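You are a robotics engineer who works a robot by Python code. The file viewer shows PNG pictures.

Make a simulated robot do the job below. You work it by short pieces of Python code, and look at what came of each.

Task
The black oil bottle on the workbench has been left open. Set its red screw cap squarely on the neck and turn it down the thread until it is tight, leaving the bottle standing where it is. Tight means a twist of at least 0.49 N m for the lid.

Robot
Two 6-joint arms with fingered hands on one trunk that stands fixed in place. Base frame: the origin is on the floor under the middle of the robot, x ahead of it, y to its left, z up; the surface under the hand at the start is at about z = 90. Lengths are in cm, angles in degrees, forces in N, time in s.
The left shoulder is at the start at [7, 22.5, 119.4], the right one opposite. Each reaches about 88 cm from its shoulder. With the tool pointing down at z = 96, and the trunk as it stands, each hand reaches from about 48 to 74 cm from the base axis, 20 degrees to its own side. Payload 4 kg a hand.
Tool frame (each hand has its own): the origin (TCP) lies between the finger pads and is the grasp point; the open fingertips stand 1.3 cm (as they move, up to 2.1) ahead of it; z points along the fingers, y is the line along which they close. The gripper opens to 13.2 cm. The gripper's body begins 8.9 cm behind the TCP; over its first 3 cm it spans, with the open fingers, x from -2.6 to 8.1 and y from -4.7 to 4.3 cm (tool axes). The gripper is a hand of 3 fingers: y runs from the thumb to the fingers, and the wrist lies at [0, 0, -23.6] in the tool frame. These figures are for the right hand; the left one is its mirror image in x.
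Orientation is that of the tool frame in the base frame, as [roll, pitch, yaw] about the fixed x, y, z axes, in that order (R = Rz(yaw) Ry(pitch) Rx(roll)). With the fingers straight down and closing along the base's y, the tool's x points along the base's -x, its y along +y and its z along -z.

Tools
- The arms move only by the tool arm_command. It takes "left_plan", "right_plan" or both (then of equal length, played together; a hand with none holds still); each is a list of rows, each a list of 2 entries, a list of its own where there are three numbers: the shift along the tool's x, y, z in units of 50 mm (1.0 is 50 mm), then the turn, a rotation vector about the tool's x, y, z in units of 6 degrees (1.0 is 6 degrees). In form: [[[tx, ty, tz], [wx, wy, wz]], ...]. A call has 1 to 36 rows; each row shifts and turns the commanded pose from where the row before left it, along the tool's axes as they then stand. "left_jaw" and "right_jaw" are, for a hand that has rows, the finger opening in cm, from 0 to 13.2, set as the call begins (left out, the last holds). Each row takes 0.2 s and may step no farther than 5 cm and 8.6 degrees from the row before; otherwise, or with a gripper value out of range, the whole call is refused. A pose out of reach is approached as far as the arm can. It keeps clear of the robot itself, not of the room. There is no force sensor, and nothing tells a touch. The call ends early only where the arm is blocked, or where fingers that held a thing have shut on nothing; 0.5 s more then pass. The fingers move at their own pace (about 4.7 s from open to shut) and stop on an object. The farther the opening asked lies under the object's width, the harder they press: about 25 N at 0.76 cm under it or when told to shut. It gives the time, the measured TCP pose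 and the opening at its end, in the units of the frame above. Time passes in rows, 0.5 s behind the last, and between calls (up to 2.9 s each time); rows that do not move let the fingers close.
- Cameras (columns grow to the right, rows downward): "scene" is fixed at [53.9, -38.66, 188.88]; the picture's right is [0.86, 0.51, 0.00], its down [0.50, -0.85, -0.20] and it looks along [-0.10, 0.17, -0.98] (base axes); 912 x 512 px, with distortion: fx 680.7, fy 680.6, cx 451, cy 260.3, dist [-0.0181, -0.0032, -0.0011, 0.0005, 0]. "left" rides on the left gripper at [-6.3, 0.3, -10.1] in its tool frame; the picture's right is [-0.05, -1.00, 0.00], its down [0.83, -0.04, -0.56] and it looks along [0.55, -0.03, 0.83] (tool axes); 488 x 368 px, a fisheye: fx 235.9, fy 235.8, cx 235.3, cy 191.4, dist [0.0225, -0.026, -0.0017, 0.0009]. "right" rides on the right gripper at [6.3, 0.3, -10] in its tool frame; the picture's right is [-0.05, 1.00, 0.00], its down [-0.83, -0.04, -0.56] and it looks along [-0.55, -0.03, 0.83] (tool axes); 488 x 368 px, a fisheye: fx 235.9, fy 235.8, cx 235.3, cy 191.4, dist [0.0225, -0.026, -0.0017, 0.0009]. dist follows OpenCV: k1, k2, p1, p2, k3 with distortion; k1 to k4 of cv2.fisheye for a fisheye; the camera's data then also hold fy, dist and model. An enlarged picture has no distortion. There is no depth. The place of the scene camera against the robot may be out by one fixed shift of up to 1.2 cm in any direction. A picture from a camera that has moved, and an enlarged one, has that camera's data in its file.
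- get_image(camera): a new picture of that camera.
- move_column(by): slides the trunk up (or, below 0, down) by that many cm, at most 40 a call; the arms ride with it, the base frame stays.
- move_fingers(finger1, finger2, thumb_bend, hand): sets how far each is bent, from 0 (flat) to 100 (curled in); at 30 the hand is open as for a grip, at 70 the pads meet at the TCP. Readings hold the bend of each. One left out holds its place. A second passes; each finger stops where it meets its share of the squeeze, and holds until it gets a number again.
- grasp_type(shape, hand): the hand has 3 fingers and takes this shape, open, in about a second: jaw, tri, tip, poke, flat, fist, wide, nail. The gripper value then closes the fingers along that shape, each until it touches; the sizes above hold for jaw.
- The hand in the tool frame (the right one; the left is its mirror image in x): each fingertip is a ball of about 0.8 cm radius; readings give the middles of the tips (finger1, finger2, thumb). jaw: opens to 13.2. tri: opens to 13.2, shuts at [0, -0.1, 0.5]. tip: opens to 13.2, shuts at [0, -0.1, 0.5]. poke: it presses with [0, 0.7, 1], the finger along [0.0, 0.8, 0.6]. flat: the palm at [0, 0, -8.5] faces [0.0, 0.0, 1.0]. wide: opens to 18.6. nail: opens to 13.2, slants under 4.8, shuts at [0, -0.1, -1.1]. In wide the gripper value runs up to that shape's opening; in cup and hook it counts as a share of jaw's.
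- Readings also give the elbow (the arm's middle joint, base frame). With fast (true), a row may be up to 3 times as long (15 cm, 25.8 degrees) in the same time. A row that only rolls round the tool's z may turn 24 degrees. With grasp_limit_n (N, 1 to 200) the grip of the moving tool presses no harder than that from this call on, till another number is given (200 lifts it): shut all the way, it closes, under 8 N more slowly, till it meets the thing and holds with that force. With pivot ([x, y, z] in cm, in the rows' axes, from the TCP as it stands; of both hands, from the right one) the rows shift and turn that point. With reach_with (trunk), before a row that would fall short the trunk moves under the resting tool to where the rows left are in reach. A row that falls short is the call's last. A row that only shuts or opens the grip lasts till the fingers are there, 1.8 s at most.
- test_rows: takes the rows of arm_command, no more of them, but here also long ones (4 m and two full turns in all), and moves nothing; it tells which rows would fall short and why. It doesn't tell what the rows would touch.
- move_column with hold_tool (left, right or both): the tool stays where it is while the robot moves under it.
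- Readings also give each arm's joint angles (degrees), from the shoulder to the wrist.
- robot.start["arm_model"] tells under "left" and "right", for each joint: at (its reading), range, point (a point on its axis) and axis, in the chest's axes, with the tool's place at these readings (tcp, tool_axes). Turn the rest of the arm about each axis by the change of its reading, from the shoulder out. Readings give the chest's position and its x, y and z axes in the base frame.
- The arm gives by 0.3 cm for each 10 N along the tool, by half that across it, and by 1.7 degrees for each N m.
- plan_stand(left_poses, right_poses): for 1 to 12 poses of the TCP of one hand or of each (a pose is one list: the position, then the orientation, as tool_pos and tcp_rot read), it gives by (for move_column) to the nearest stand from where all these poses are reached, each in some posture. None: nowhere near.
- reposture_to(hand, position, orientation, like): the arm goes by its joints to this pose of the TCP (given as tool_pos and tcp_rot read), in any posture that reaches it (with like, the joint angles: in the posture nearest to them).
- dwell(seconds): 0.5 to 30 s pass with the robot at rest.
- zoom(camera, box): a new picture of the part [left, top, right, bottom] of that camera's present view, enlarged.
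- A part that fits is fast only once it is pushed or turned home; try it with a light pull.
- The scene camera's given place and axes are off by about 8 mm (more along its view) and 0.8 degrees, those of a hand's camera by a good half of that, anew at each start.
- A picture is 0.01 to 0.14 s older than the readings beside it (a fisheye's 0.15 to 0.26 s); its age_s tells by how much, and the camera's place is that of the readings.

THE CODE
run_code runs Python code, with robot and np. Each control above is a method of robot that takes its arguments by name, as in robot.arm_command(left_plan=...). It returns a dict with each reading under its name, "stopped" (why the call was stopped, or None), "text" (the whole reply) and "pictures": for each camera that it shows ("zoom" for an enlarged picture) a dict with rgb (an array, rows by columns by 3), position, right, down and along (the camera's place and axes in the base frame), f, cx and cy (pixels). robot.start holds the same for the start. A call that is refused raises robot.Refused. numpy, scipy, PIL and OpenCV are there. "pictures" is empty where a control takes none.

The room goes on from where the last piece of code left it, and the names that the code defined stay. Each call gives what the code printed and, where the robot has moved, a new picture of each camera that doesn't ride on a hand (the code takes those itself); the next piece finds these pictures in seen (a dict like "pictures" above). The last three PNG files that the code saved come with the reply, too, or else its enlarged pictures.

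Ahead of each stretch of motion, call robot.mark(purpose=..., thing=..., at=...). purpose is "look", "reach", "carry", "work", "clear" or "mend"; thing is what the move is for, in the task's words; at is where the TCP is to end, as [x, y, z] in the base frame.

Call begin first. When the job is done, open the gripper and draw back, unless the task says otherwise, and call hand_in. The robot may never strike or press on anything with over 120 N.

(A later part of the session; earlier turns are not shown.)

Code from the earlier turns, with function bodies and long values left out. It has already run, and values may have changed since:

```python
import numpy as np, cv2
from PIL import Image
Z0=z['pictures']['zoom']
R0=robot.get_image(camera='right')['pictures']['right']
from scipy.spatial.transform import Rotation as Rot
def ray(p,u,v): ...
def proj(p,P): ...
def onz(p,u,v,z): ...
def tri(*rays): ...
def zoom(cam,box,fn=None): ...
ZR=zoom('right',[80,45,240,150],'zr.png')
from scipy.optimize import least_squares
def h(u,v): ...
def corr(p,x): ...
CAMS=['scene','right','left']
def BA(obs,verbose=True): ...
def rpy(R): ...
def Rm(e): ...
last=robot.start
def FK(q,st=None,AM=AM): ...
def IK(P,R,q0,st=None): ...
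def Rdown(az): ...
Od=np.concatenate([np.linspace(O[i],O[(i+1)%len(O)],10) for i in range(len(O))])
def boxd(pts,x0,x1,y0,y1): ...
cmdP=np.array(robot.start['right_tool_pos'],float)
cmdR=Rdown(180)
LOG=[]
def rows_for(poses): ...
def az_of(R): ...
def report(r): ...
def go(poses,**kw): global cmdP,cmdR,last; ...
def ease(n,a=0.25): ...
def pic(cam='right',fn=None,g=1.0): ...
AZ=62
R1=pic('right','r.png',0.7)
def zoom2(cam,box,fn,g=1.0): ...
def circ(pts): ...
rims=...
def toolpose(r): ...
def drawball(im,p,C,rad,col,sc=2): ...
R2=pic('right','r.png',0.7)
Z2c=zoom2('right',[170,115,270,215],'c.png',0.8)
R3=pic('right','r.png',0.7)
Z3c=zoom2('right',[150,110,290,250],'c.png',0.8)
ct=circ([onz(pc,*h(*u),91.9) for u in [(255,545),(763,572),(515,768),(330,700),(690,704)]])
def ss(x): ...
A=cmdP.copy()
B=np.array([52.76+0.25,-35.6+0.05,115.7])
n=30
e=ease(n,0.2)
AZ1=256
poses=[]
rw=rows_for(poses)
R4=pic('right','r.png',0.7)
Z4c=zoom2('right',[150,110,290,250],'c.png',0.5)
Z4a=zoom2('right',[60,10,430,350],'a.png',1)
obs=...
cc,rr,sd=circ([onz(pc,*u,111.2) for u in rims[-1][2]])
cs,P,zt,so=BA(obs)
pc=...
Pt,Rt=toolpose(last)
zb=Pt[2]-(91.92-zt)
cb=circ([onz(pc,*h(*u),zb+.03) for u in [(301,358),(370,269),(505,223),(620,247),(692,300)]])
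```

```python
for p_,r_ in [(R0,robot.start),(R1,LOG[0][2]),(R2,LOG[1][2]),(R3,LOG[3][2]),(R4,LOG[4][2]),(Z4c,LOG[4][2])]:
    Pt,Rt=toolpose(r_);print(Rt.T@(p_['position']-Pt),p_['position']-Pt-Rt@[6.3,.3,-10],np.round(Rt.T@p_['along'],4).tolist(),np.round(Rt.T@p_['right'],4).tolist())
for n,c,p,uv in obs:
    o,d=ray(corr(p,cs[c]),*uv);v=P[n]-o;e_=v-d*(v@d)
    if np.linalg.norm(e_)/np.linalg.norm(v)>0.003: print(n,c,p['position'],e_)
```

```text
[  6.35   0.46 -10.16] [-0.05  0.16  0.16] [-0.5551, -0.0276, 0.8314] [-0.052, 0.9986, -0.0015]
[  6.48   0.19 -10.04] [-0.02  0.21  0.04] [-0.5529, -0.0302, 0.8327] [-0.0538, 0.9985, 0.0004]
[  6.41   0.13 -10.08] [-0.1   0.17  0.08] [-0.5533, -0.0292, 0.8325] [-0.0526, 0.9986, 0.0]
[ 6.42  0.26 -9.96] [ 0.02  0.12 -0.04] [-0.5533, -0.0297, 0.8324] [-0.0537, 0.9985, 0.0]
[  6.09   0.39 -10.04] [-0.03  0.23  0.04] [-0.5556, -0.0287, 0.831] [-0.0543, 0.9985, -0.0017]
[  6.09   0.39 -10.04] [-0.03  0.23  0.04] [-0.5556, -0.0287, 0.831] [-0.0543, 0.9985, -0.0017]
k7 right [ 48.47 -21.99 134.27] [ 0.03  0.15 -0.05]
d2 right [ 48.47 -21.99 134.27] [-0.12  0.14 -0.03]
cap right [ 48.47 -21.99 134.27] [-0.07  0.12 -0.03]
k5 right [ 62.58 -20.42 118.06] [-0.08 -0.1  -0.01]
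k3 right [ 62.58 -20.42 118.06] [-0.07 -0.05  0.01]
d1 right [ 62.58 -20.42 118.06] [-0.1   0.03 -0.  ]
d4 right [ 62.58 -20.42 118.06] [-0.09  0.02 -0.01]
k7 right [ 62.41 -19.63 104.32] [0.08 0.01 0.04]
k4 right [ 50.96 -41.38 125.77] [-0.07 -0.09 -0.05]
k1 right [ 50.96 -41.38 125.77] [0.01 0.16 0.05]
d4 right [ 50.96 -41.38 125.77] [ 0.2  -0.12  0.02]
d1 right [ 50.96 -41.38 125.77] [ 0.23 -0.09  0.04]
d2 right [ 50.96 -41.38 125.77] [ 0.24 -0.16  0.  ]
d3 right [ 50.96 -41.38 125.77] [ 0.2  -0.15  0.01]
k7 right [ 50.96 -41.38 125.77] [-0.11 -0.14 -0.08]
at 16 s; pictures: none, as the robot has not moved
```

```python
def corr(p,x):
    q=dict(p);B=np.stack([p['right'],p['down'],p['along']],1)
    q['position']=p['position']+B@x[:3]
    B2=B@Rot.from_rotvec(np.radians(x[3:6])).as_matrix()
    q['right'],q['down'],q['along']=B2.T
    if len(x)>6:
        q['f']=p['f']*(1+x[6]/100);q['fy']=p.get('fy',p['f'])*(1+x[6]/100)
    return q
def key(p): return tuple(np.round(p['position'],1))
def BA2(obs):
    names=sorted({o[0] for o in obs});keys=sorted({key(o[2]) for o in obs if o[1]=='right'})
    X0=[P[n] for n in names];nk=len(keys)
    def unpack(x):
        cs={c:x[7*i:7*i+7] for i,c in enumerate(CAMS)}
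        pe={k:np.r_[x[22+6*i:28+6*i],0] for i,k in enumerate(keys)}
        return cs,x[21],pe,dict(zip(names,x[22+6*nk:].reshape(-1,3)))
    def res(x):
        r=[];cs,zt,pe,P=unpack(x)
        for n,c,p,uv in obs:
            o,d=ray(corr(p,cs[c]+(pe[key(p)] if c=='right' else 0)),*uv);v=P[n]-o;v/=np.linalg.norm(v)
            r+=list(np.cross(v,d)/(0.0008 if c=='scene' else 0.0015))
        for n in names:
            if n[0]=='k': r.append((P[n][2]-zt)/0.02)
        r.append((zt-90)/1.0)
        r+=list(cs['scene']/np.array([.8,.8,1.1,.5,.5,.5,1]))
        for c in ('right','left'): r+=list(cs[c]/np.array([.4,.4,.4,.4,.4,.4,1]))
        for k in keys: r+=list(pe[k][:6]/np.array([.04,.04,.04,.08,.08,.08]))
        return np.array(r)
    x0=np.concatenate([np.zeros(21),[90],np.zeros(6*nk),np.ravel(X0)])
    so=least_squares(res,x0,max_nfev=15);sd=np.sqrt(np.diag(np.linalg.inv(so.jac.T@so.jac)))
    a=unpack(so.x);b=unpack(sd);print('cost',so.cost,a[0],b[0]['right'],a[1],b[1]);print(a[2])
    for n in ('cap','neck'): print(n,a[3][n],b[3][n])
    return a
cs2,zt2,pe,P2=BA2(obs)
def cc_(p,c='right'): return corr(p,cs2[c]+(pe.get(key(p),0) if c=='right' else 0))
for c,p,pts in rims: print(c,circ([onz(cc_(p,c),*u,P2['neck'][2]) for u in pts]))
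cb2=circ([onz(cc_(Z2c),*h(*u),zt2+.03) for u in [(300,277),(400,162),(555,116),(720,167),(820,285)]]);print('on table',cb2)
cb3=circ([onz(cc_(Z3c),*h(*u),zt2+.03) for u in [(300,360),(370,272),(505,226),(620,250),(690,302)]]);print('gripped',cb3)
for dz in (0,0.1,0.2):
    zb=zt2+Z4c['position'][2]-Z3c['position'][2]+dz
    print('cap bottom',zb,circ([onz(cc_(Z4c),*h(*u),zb+.03) for u in [(301,358),(370,269),(505,223),(620,247),(692,300)]]))
```

```text
cost 51.37508211532151 {'scene': array([ 0.79,  1.4 , -0.76, -0.45,  0.19,  0.55, -0.45]), 'right': array([ 0.92,  0.09,  0.05,  0.31, -0.23,  0.06, -0.13]), 'left': array([-0.61,  0.26,  0.21, -0.23,  0.01, -0.13,  0.43])} [0.06 0.18 0.26 0.12 0.14 0.19 0.34] 89.92967296525507 0.3124501468240775
{(np.float64(48.5), np.float64(-22.0), np.float64(134.3)): array([ 0.01, -0.01, -0.01,  0.03,  0.09, -0.05,  0.  ]), (np.float64(51.0), np.float64(-41.4), np.float64(125.8)): array([-0.01,  0.01, -0.  ,  0.03, -0.19,  0.27,  0.  ]), (np.float64(62.4), np.float64(-19.6), np.float64(104.3)): array([ 0.02, -0.  , -0.04, -0.  ,  0.04, -0.07,  0.  ]), (np.float64(62.6), np.float64(-20.4), np.float64(118.1)): array([-0.01,  0.  ,  0.06, -0.04,  0.04, -0.15,  0.  ])}
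cap [ 59.35 -25.34  92.17] [0.05 0.05 0.32]
neck [ 52.71 -35.65 111.21] [0.04 0.04 0.3 ]
scene (array([ 52.69, -35.64]), np.float64(1.7024091683093021), np.float64(0.003169016604790806))
right (array([ 52.72, -35.59]), np.float64(1.7163755850772562), np.float64(0.01567927013981675))
right (array([ 52.68, -35.68]), np.float64(1.6722342340053005), np.float64(0.018327192752175595))
right (array([ 52.73, -35.66]), np.float64(1.7059521722743052), np.float64(0.0055888492645878775))
on table (array([ 59.3 , -25.41]), np.float64(1.9901367199178297), np.float64(0.004352761513055269))
gripped (array([ 59.26, -25.46]), np.float64(2.0168298289629254), np.float64(0.0072890221033978745))
cap bottom 113.83967296525505 (array([ 52.82, -35.05]), np.float64(2.0108308307792466), np.float64(0.004356142146667958))
cap bottom 113.93967296525504 (array([ 52.8, -35.1]), np.float64(1.9939463808751903), np.float64(0.004319564696826621))
cap bottom 114.03967296525505 (array([ 52.78, -35.15]), np.float64(1.9770619309714812), np.float64(0.004282987246982231))
at 16 s; pictures: none, as the robot has not moved
```

```python
try:
    ZL4=zoom2('left',[470,125,488,235],'a.png',0.8)
    print({k:v for k,v in ZL4.items() if k!='rgb'}, proj(cc_(ZL4,'left'),[P2['neck']])*2)
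except Exception as e: print(e)
```

```text
{'position': array([ 61.04,  22.89, 134.1 ]), 'right': array([ 0.05, -1.  ,  0.  ]), 'down': array([-0.83, -0.04,  0.56]), 'along': array([-0.56, -0.03, -0.83]), 'f': 196.8, 'cx': 65.7, 'cy': 422.0, 'age_s': 0.254} [[1051.97  787.85]]
at 16 s; pictures: a.png
```

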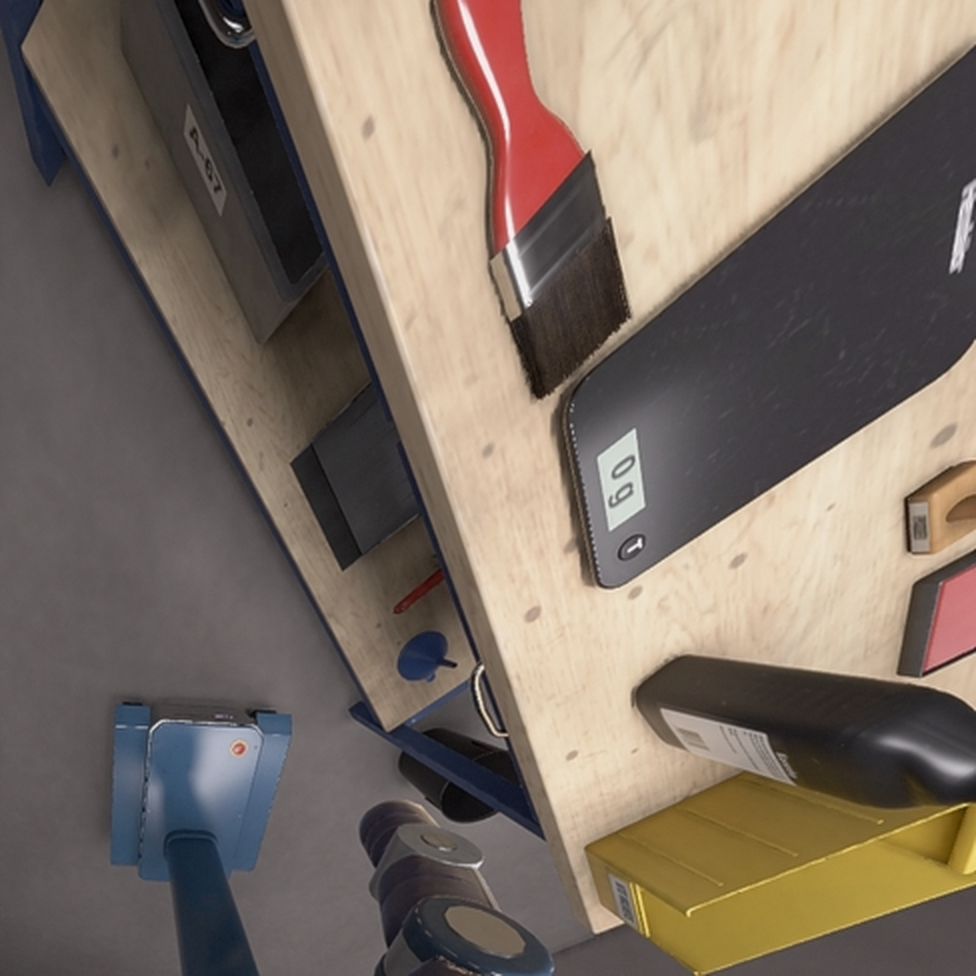

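```python
BOXL=[440,112,480,168]
ZLref=zoom2('left',BOXL,'b.png',0.8)
robot.mark(purpose='carry',thing='red screw cap',at=[52.78,-36.05,112.0])
A=cmdP.copy();B=A+np.array([-0.06,-0.5,-1.5])
r=go([(A+(B-A)*np.array([min(1,u*1.3),min(1,u*1.3),u]),Rdown(AZ1)) for u in ease(4,0.4)])
Z5c=zoom2('right',[150,110,290,250],'c.png',0.5)
Z5d=zoom2('right',[180,100,270,190],'a.png',0.5)
print(Z5c['position']-Z4c['position'])
```

```text
t 17.3 stop None pos [ 52.9  -35.98 114.05] dP [-0.05  0.07 -0.15] az -104.0 dRot(tool) [-0.  -0.1  0. ] open 3.16
   q [161.4, 22.9, 0.0, 90.7, -22.9, -69.7, -165.8] tips [[1.21, 2.31, 0.5], [-1.2, 2.29, 0.53], [-0.04, -2.37, 0.26]] bend [61.0, 61.0, 60.0] chest [2.28, 0.05, 119.39]
[ 0.05 -0.49 -1.6 ]
at 17 s; pictures: scene, b.png, c.png, a.png
```

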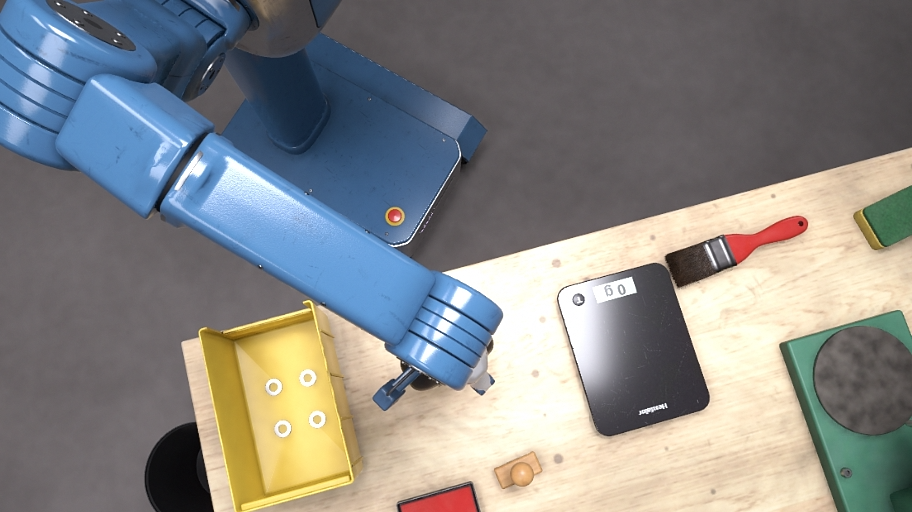

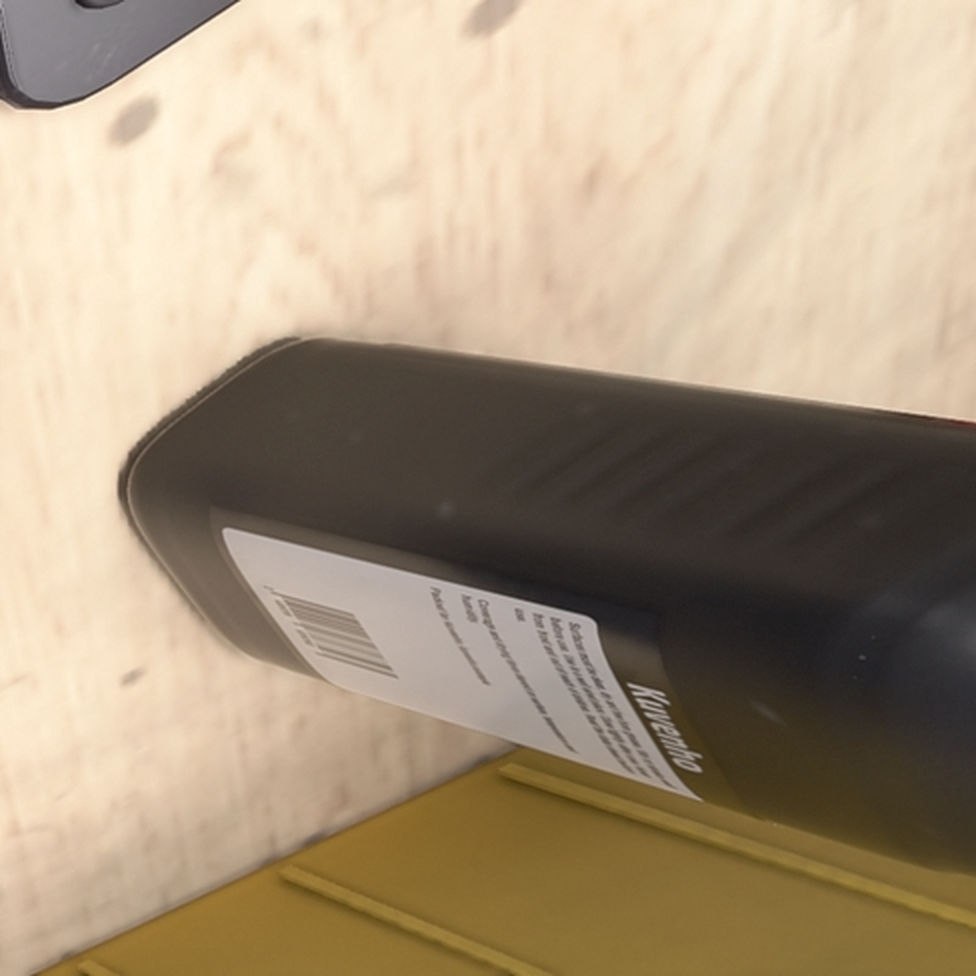

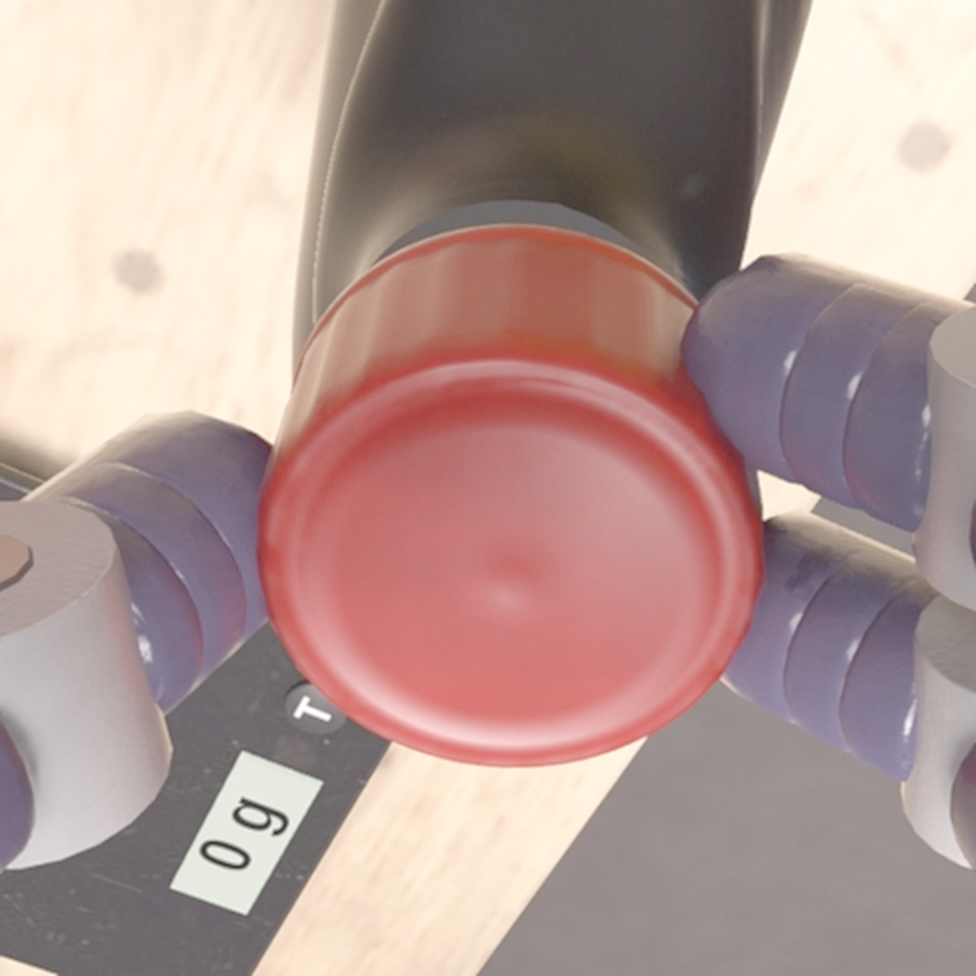

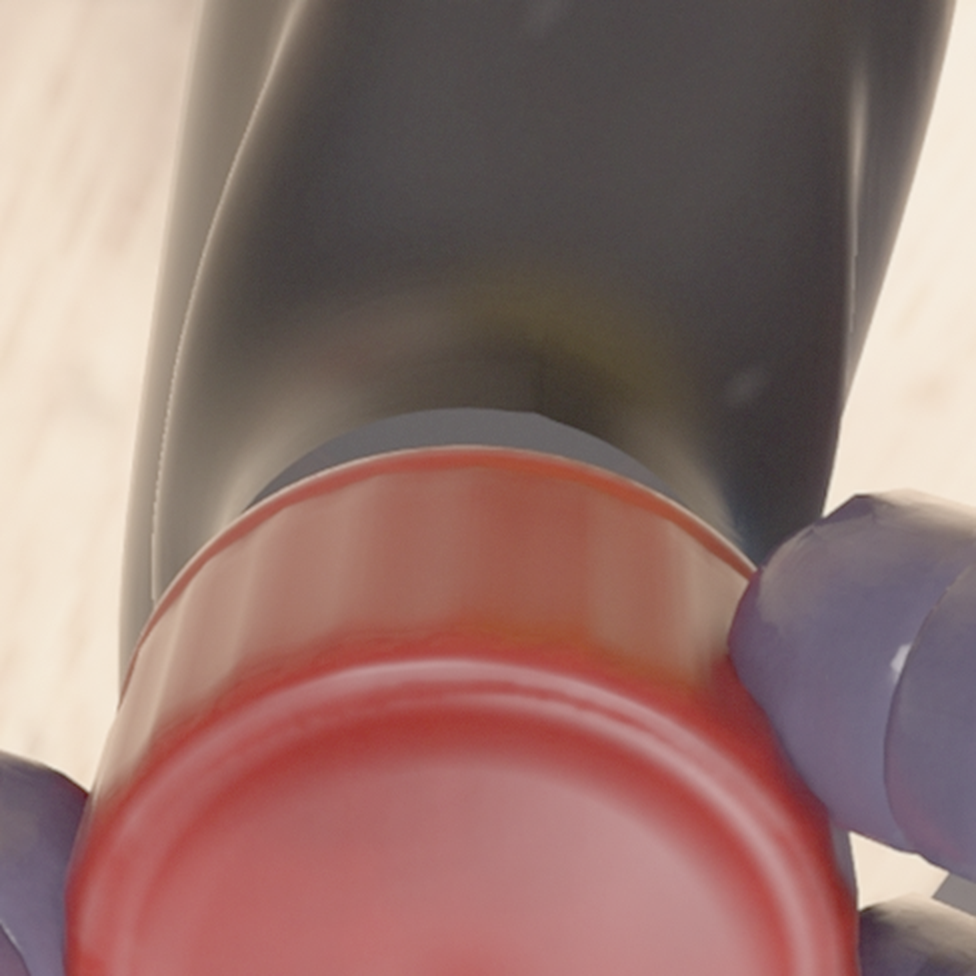

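```python
def circR(pts,R_,c0):
    pts=np.array(pts)[:,:2];so=least_squares(lambda c:np.linalg.norm(pts-c,axis=1)-R_,c0);return so.x,np.std(so.fun)
pc=cc_(Z5d)
print(circR([onz(pc,*h(*u),111.21) for u in [(250,505),(320,445),(400,415),(470,407),(540,414),(620,452),(665,487)]],1.70,[52.7,-35.6]))
zb=113.97-1.6
print(circR([onz(pc,*h(*u),zb) for u in [(140,632),(200,548),(300,480),(470,444),(620,473),(750,562)]],1.99,[52.7,-35.6]),circ([onz(pc,*h(*u),zb) for u in [(140,632),(200,548),(300,480),(470,444),(620,473),(750,562)]]))
```

```text
(array([ 52.79, -35.64]), np.float64(0.01429468624595865))
(array([ 52.75, -35.57]), np.float64(0.010067290280413728)) (array([ 52.75, -35.51]), np.float64(2.038162118187649), np.float64(0.002963270704089195))
at 17 s; pictures: none, as the robot has not moved
```

```python
A=cmdP.copy();B=A+np.array([0.0,-0.05,-1.8])
r=go([(A+(B-A)*u,Rdown(AZ1)) for u in ease(5,0.4)])
Z6c=zoom2('right',[150,110,290,250],'c.png',0.5)
print(Z6c['position']-Z5c['position'])
```

```text
t 18.7 stop None pos [ 52.67 -36.11 112.47] dP [-0.28 -0.01  0.07] az -104.0 dRot(tool) [-0.  -0.1  0. ] open 3.16
   q [160.6, 23.7, 0.0, 92.6, -24.0, -67.2, -165.0] tips [[1.21, 2.31, 0.5], [-1.2, 2.29, 0.53], [-0.04, -2.37, 0.26]] bend [61.0, 61.0, 60.0] chest [2.45, -0.13, 119.34]
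[-0.23  0.02 -1.53]
at 19 s; pictures: scene, c.png
```

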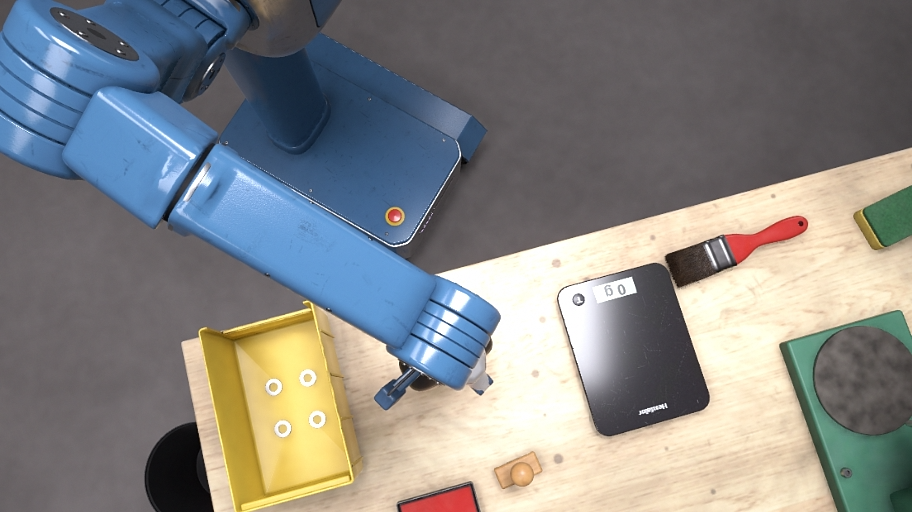

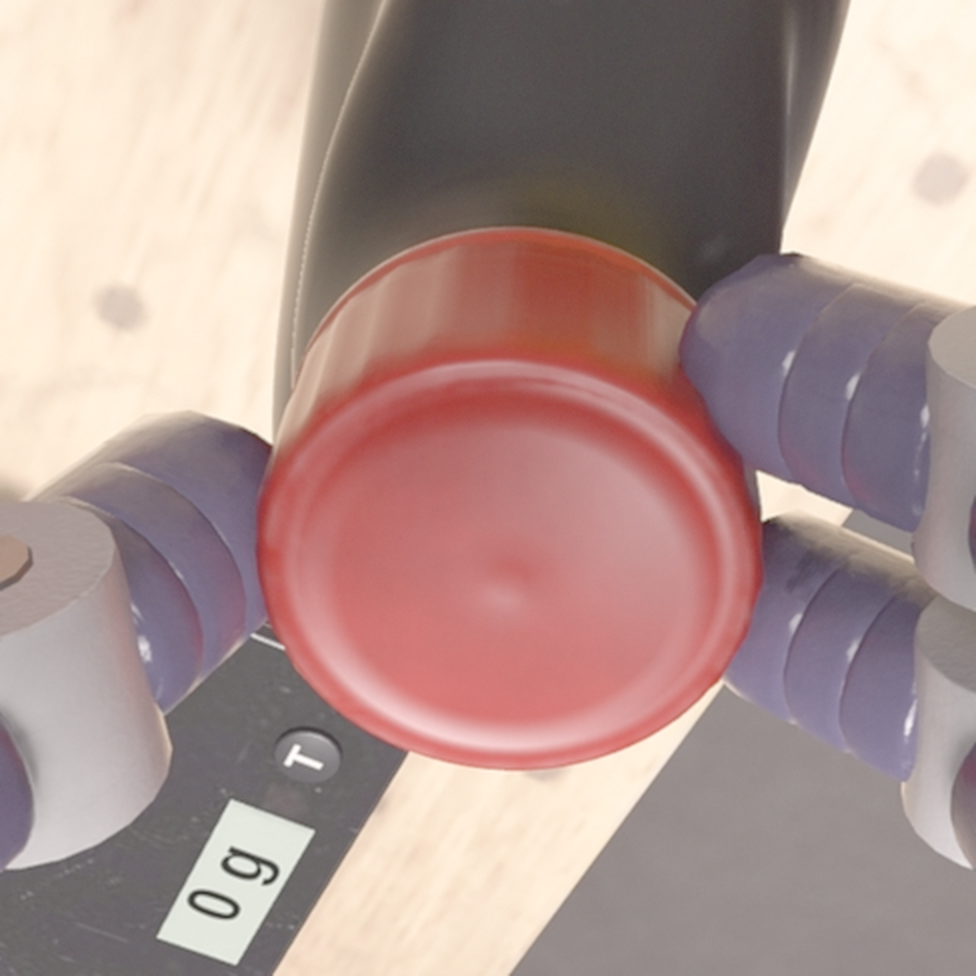

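```python
def shift(a,b,box):
    x0,y0,x1,y1=[v//2 for v in box]
    ga=cv2.cvtColor(a['rgb'],cv2.COLOR_RGB2GRAY).astype(np.float32);gb=cv2.cvtColor(b['rgb'],cv2.COLOR_RGB2GRAY).astype(np.float32)
    m=cv2.matchTemplate(gb,ga[y0:y1,x0:x1],cv2.TM_CCOEFF_NORMED);_,mx,_,(u,v)=cv2.minMaxLoc(m)
    def sub(a_,b_,c_): return 0.5*(a_-c_)/(a_-2*b_+c_)
    du=sub(*m[v,u-1:u+2]) if 0<u<m.shape[1]-1 else 0;dv=sub(*m[v-1:v+2,u]) if 0<v<m.shape[0]-1 else 0
    return np.array([2*(u+du-x0),2*(v+dv-y0),mx])
def bottle_check(fn='b.png'):
    p=zoom2('left',BOXL,fn,0.8)
    print('  left view: knot',shift(ZLref,p,(20,50,200,170)),'label corner',shift(ZLref,p,(200,500,300,600)),'label top',shift(ZLref,p,(550,590,720,800)),'foot',shift(ZLref,p,(230,310,360,400)))
    return p
def capmask(p):
    a=p['rgb'].astype(float);m=(a[...,0]>1.7*a[...,1])&(a[...,0]>1.6*a[...,2])&(a[...,0]>70)
    ys,xs=np.nonzero(m);col=m[:,235:275]
    top=np.mean([np.nonzero(c)[0].min() for c in col.T]);bot=np.mean([np.nonzero(c)[0].max() for c in col.T])
    row=m[262:290];l=np.mean([np.nonzero(c)[0].min() for c in row]);r_=np.mean([np.nonzero(c)[0].max() for c in row])
    return np.array([top,bot,l,r_])*2
for p in (Z3c,Z4c,Z5c,Z6c): print(capmask(p))
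_=bottle_check()
A=cmdP.copy();B=A+np.array([0.1,0,-0.5])
r=go([(A+(B-A)*u,Rdown(AZ1)) for u in ease(3,0.4)])
Z7c=zoom2('right',[150,110,290,250],'c.png',0.5)
print(Z7c['position']-Z6c['position'],capmask(Z7c));_=bottle_check()
```

```text
[228.85 765.3  256.79 753.93]
[227.25 764.5  258.   759.64]
[227.25 764.45 257.79 759.5 ]
[228.9  767.15 256.79 758.43]
  left view: knot [2.46 0.42 1.  ] label corner [4.39 3.27 0.99] label top [3.43 4.47 0.98] foot [3.38 1.96 1.  ]
t 19.4 stop None pos [ 52.92 -35.95 112.48] dP [-0.13  0.15  0.58] az -104.0 dRot(tool) [ 0.1 -0.1  0. ] open 3.17
   q [160.2, 23.6, 0.0, 92.3, -23.9, -67.0, -165.0] tips [[1.14, 2.19, 0.5], [-1.2, 2.29, 0.53], [-0.04, -2.37, 0.26]] bend [61.0, 61.0, 60.0] chest [2.26, 0.13, 119.29]
[ 0.2  -0.04 -0.22] [230.75 770.75 255.   757.21]
  left view: knot [ 0.59 -0.02  1.  ] label corner [2.27 2.08 1.  ] label top [1.76 2.32 0.99] foot [4.61 2.67 1.  ]
at 19 s; pictures: scene, c.png, b.png
```

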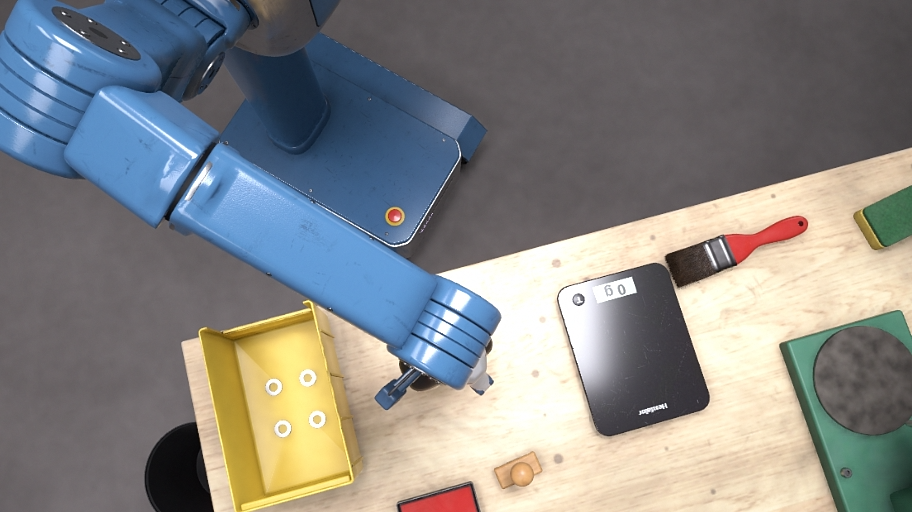

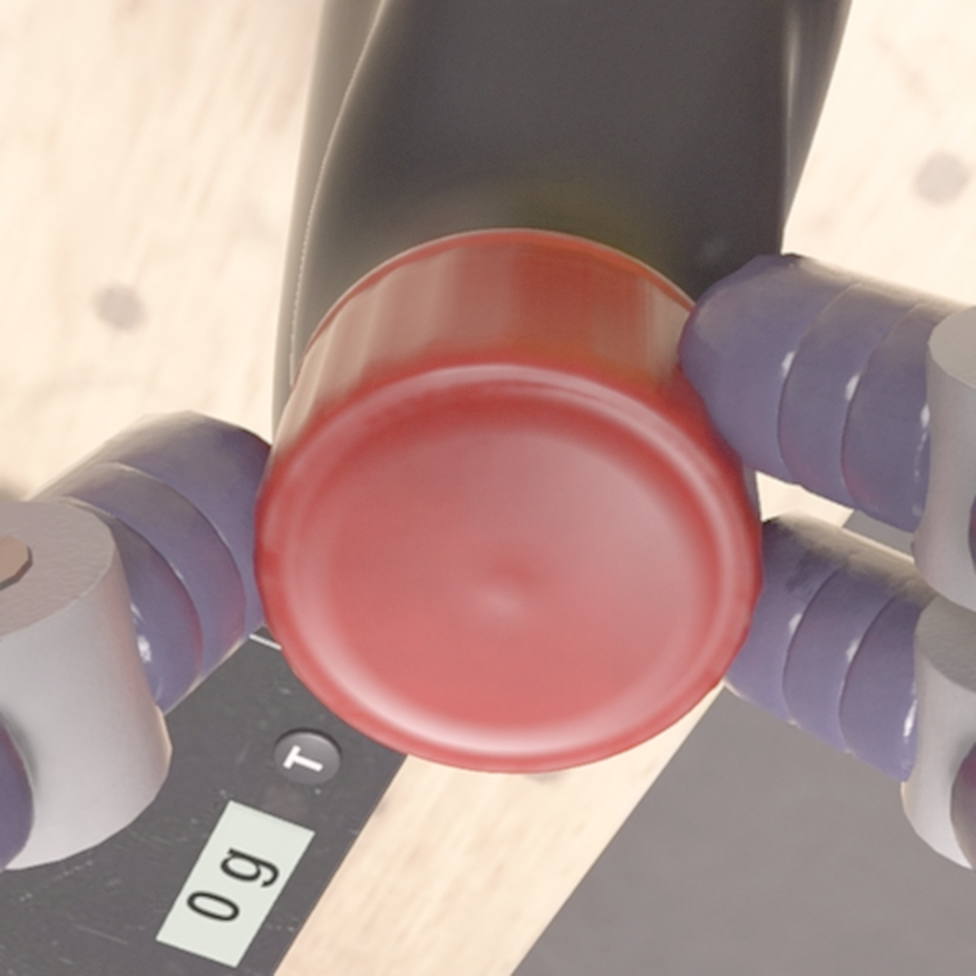

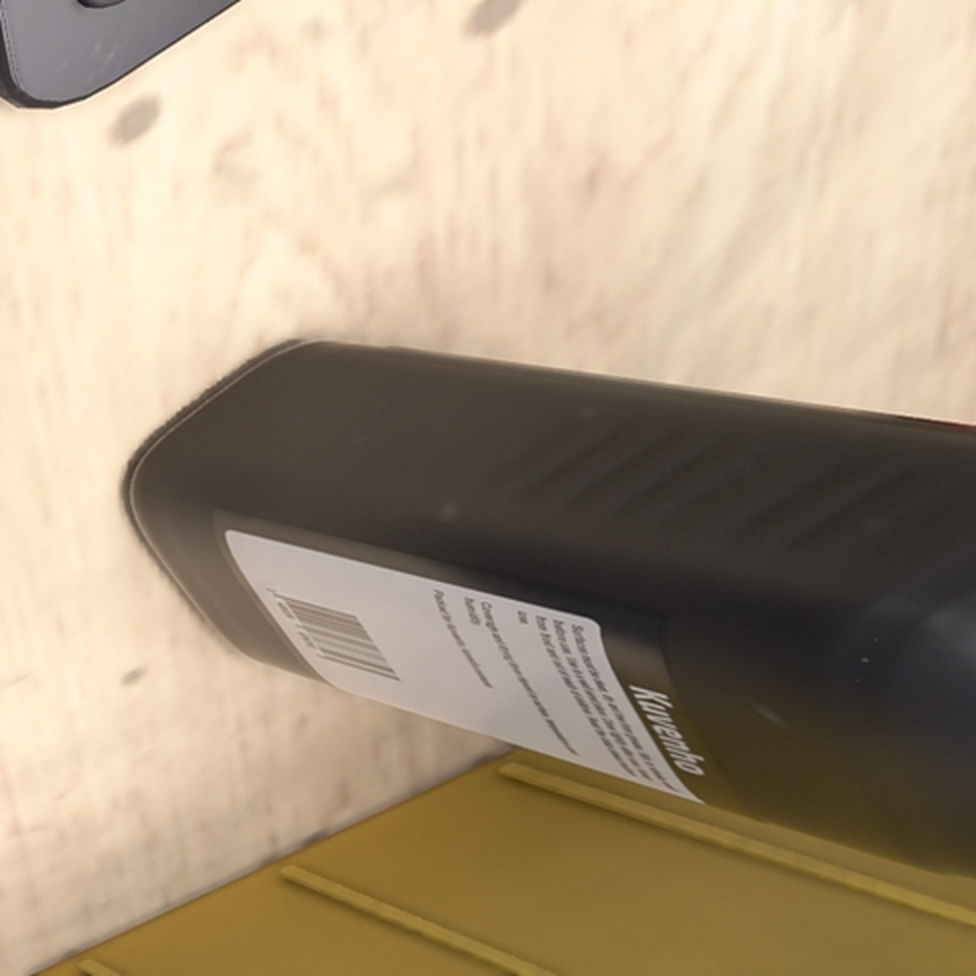

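```python
piv=np.array([-0.12,0.11,0]);azc=AZ1
axisP=cmdP+cmdR@piv
def turn(deg,dz=0,dxy=(0,0),n=None,**kw):
    global azc,axisP
    n=n or int(np.ceil(abs(deg)/8.5))
    d=np.array([*dxy,dz]);ps=[]
    for i in range(n):
        u=(i+1)/n;R=Rdown(azc-deg*u);ps.append((axisP+d*u-R@piv,R))
    r=go(ps,**kw);azc-=deg;axisP=axisP+d;print('   turned in all',AZ1-azc)
    return r
robot.mark(purpose='work',thing='red screw cap',at=[52.8,-35.8,112.1])
r=turn(85)
Z8c=zoom2('right',[150,110,290,250],'c.png',0.5)
print(capmask(Z8c));_=bottle_check()
R8=pic('right','r.png',0.7)
```

```text
t 21.9 stop None pos [ 52.59 -35.92 112.21] dP [-0.25  0.13  0.31] az 171.4 dRot(tool) [ 0.1 -0.3 -0.4] open 3.16
   q [160.8, 23.7, 0.0, 93.3, -24.3, -66.4, -79.8] tips [[1.14, 2.19, 0.5], [-1.2, 2.29, 0.53], [-0.04, -2.37, 0.26]] bend [62.0, 61.0, 60.0] chest [2.24, 0.09, 119.28]
   turned in all 85
[232.4  771.05 261.14 749.57]
  left view: knot [ 0.07 -2.19  1.  ] label corner [ 1.04 -1.18  0.99] label top [ 0.16 -0.07  0.93] foot [4.37 0.27 1.  ]
at 22 s; pictures: scene, c.png, b.png, r.png
```

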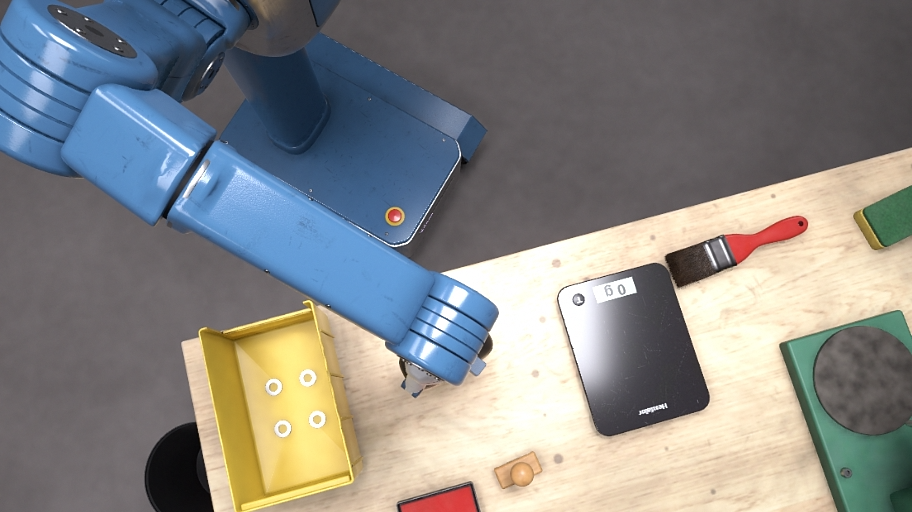

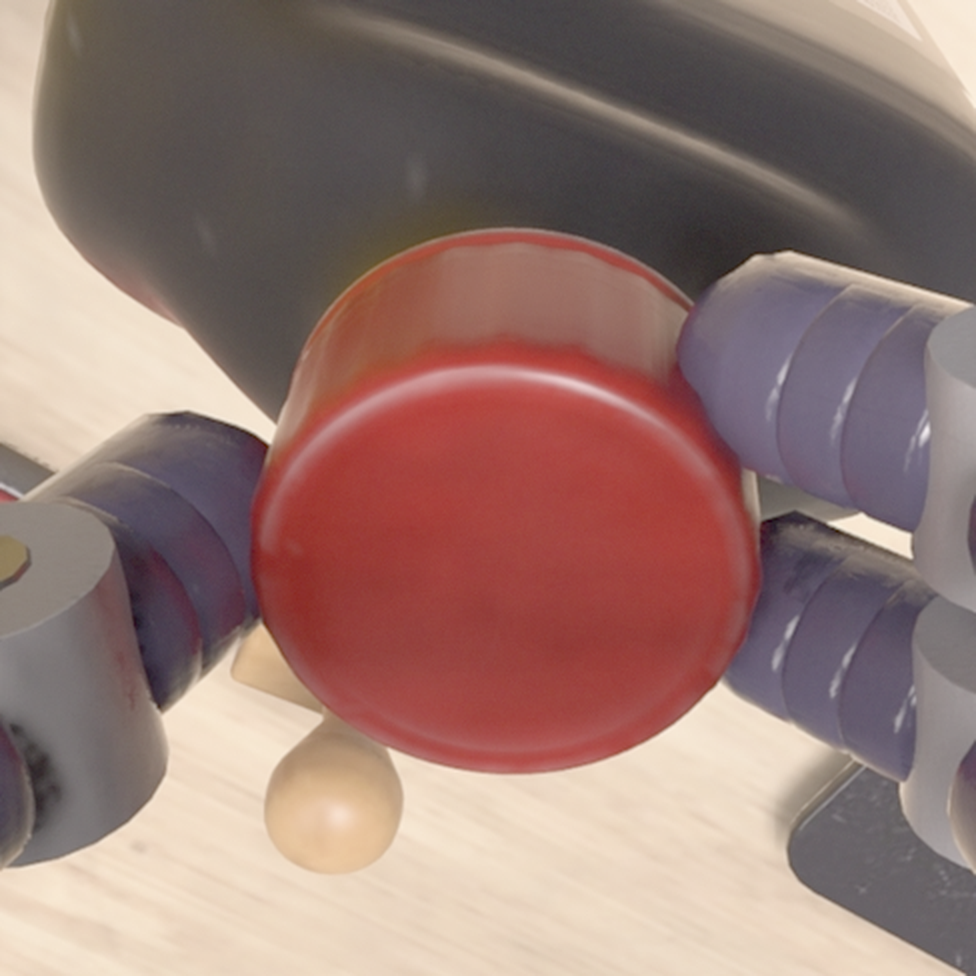

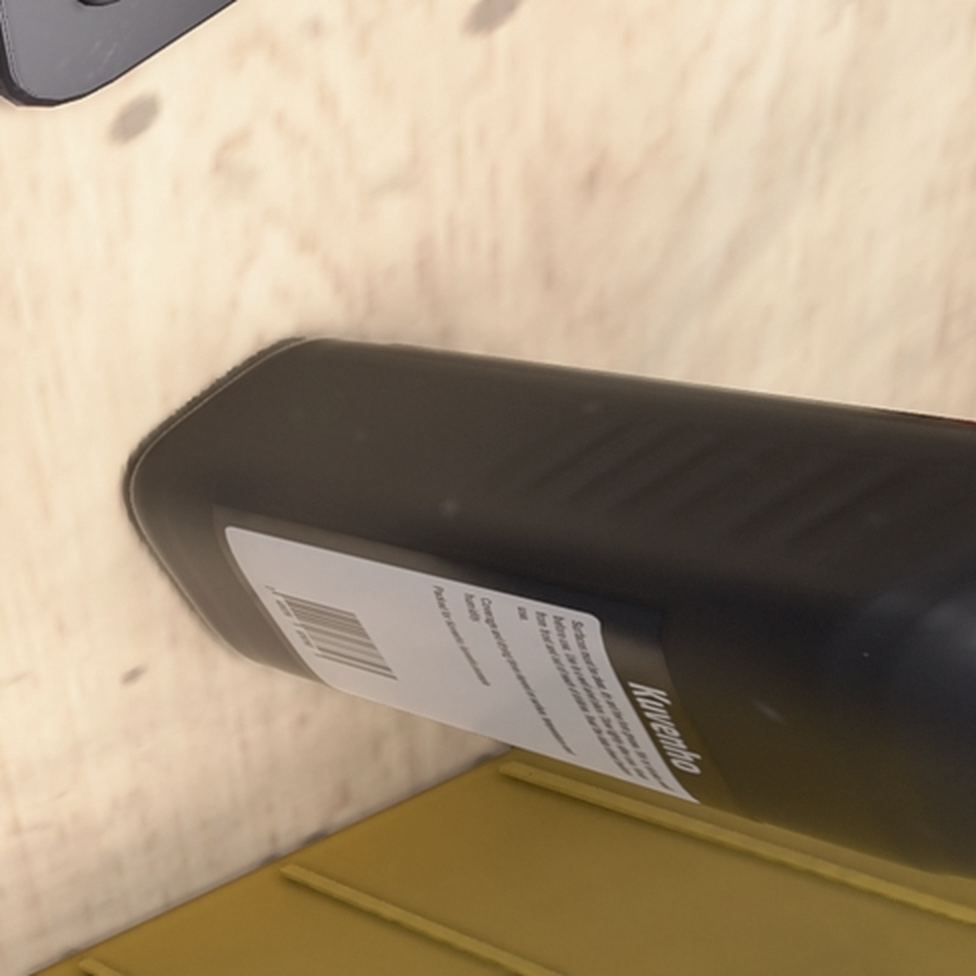

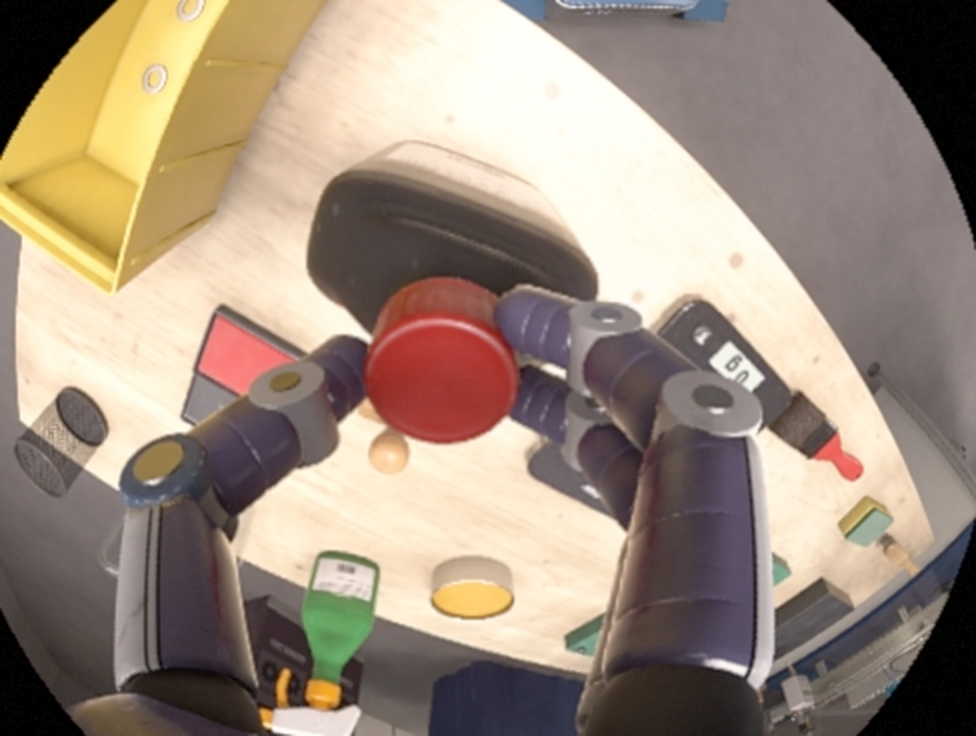

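```python
r=turn(136,dz=-0.2)
Z9c=zoom2('right',[150,110,290,250],'c.png',0.5)
print(capmask(Z9c),[p['position'][2] for p in (Z6c,Z7c,Z8c,Z9c)]);_=bottle_check()
```

```text
t 25.4 stop None pos [ 52.79 -35.62 112.16] dP [-0.22  0.18  0.46] az 35.4 dRot(tool) [-0.4  0.2 -0.4] open 3.16
   q [160.4, 23.1, 0.0, 93.3, -23.8, -66.0, 56.1] tips [[1.14, 2.19, 0.5], [-1.2, 2.29, 0.53], [-0.04, -2.37, 0.26]] bend [62.0, 61.0, 60.0] chest [2.25, 0.11, 119.28]
   turned in all 221
[232.45 772.7  250.57 755.21] [np.float64(122.64), np.float64(122.42), np.float64(122.24), np.float64(122.31)]
  left view: knot [ 1.93 -4.05  1.  ] label corner [  3.87 -12.17   0.97] label top [  0.4  -16.16   0.77] foot [10.49 -7.42  1.  ]
at 25 s; pictures: scene, c.png, b.png
```

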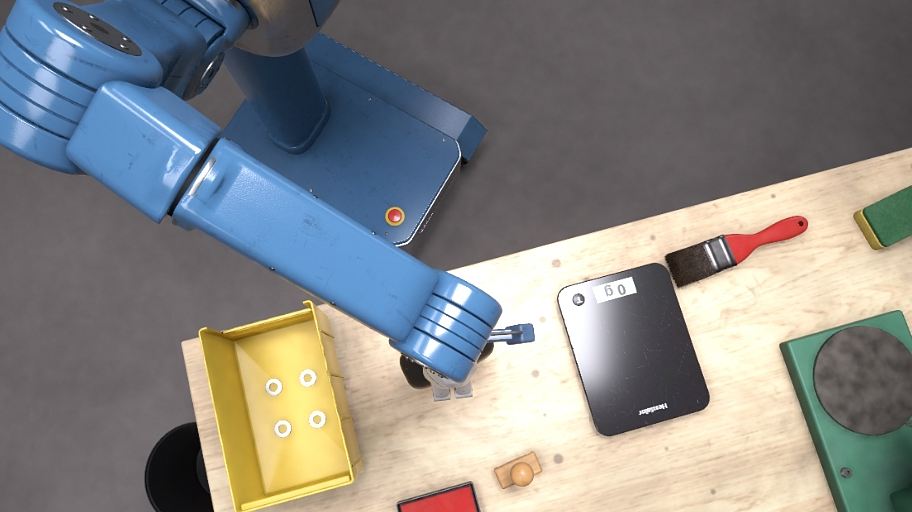

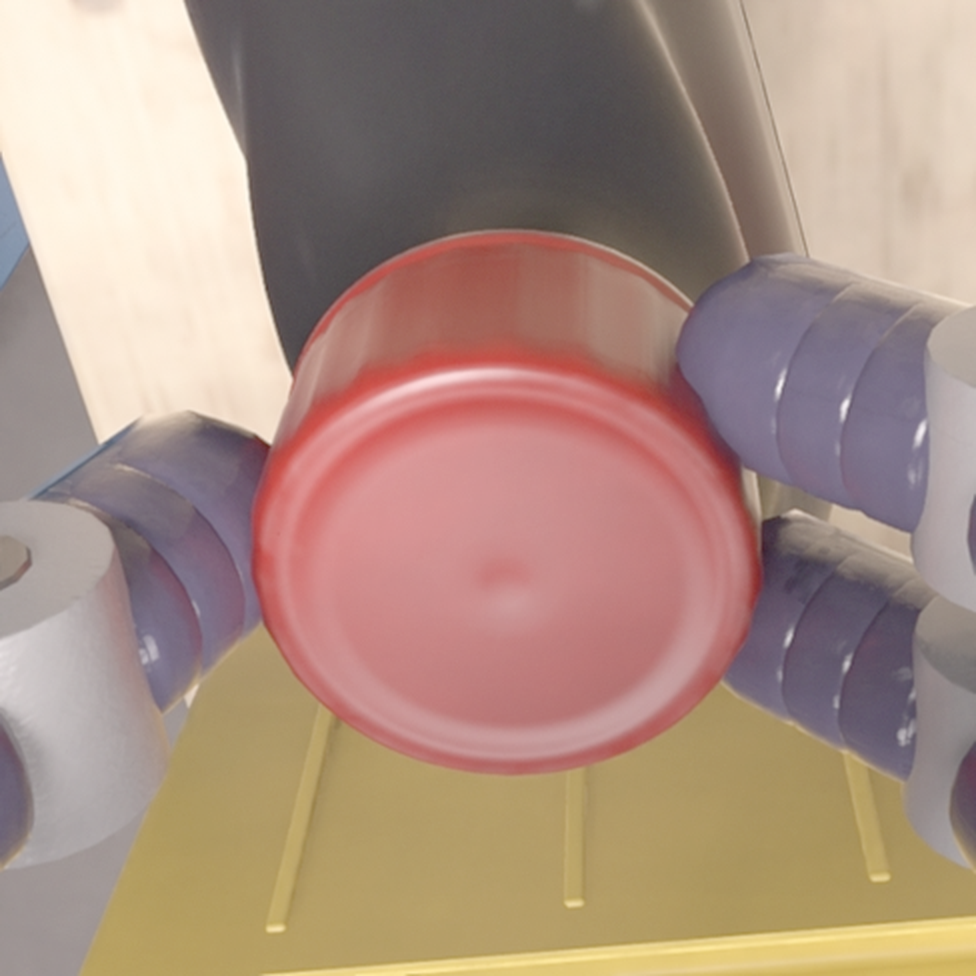

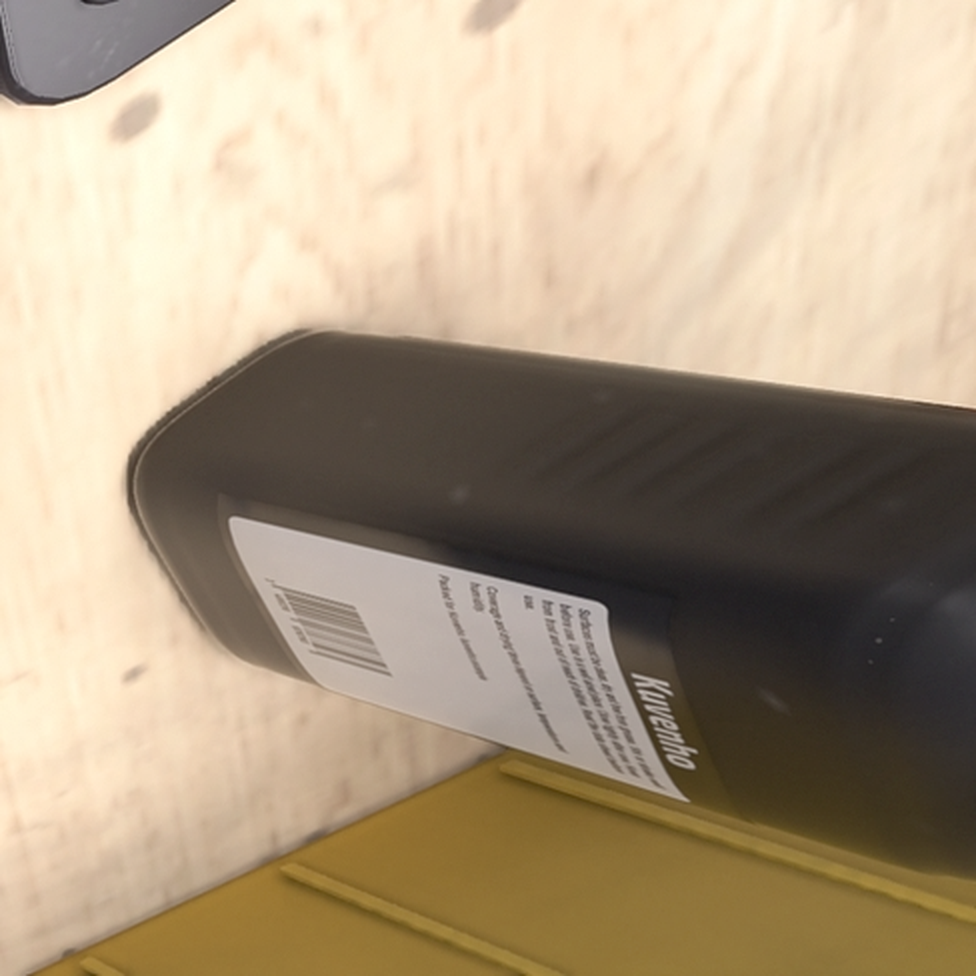

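```python
ZLr=cc_(ZLref,'left');ZRr=cc_(ZR)
LA,e1=tri(ray(ZLr,*h(222,527)),ray(ZRr,353,249));LB,e2=tri(ray(ZLr,*h(594,614)),ray(ZRr,318,267));LC,e3=tri(ray(ZLr,*h(703,801)),ray(ZRr,165,185))
print(LA,e1,LB,e2,LC,e3)
FT=onz(ZLr,*h(300,338),90.3);print(FT)
C0=np.array([52.71,-35.65,0])
for X in (LA,LB,LC,FT):
    X2=C0+Rot.from_euler('z',-1,degrees=True).apply(X-C0)
    print('per deg cw',2*(proj(ZLr,X2)-proj(ZLr,X)),'per mm x',2*(proj(ZLr,X+[.1,0,0])-proj(ZLr,X)),'per mm y',2*(proj(ZLr,X+[0,.1,0])-proj(ZLr,X)))
ZS9=zoom('scene',[385,280,565,400])
im=(0.5*ZS9['rgb']+0.5*Z0['rgb']).astype(np.uint8);Image.fromarray(im).save('a.png')
R9=pic('right','r.png',0.7)
```

```text
[ 52.54 -30.15  93.45] [0.09, 0.09] [ 52.61 -30.67 101.08] [0.05, 0.05] [ 48.13 -38.03 101.18] [0.03, 0.03]
[ 57.21 -32.32  90.3 ]
per deg cw [[ 2.62 -3.42]] per mm x [[ 2.8  -3.56]] per mm y [[-3.34 -0.19]]
per deg cw [[ 3.4  -3.55]] per mm x [[ 3.96 -4.09]] per mm y [[-3.94 -0.22]]
per deg cw [[-4.49  1.28]] per mm x [[ 3.84 -3.5 ]] per mm y [[-3.65 -0.19]]
per deg cw [[ 4.31 -2.03]] per mm x [[ 2.91 -3.82]] per mm y [[-3.33 -0.21]]
at 25 s; pictures: a.png, r.png
```

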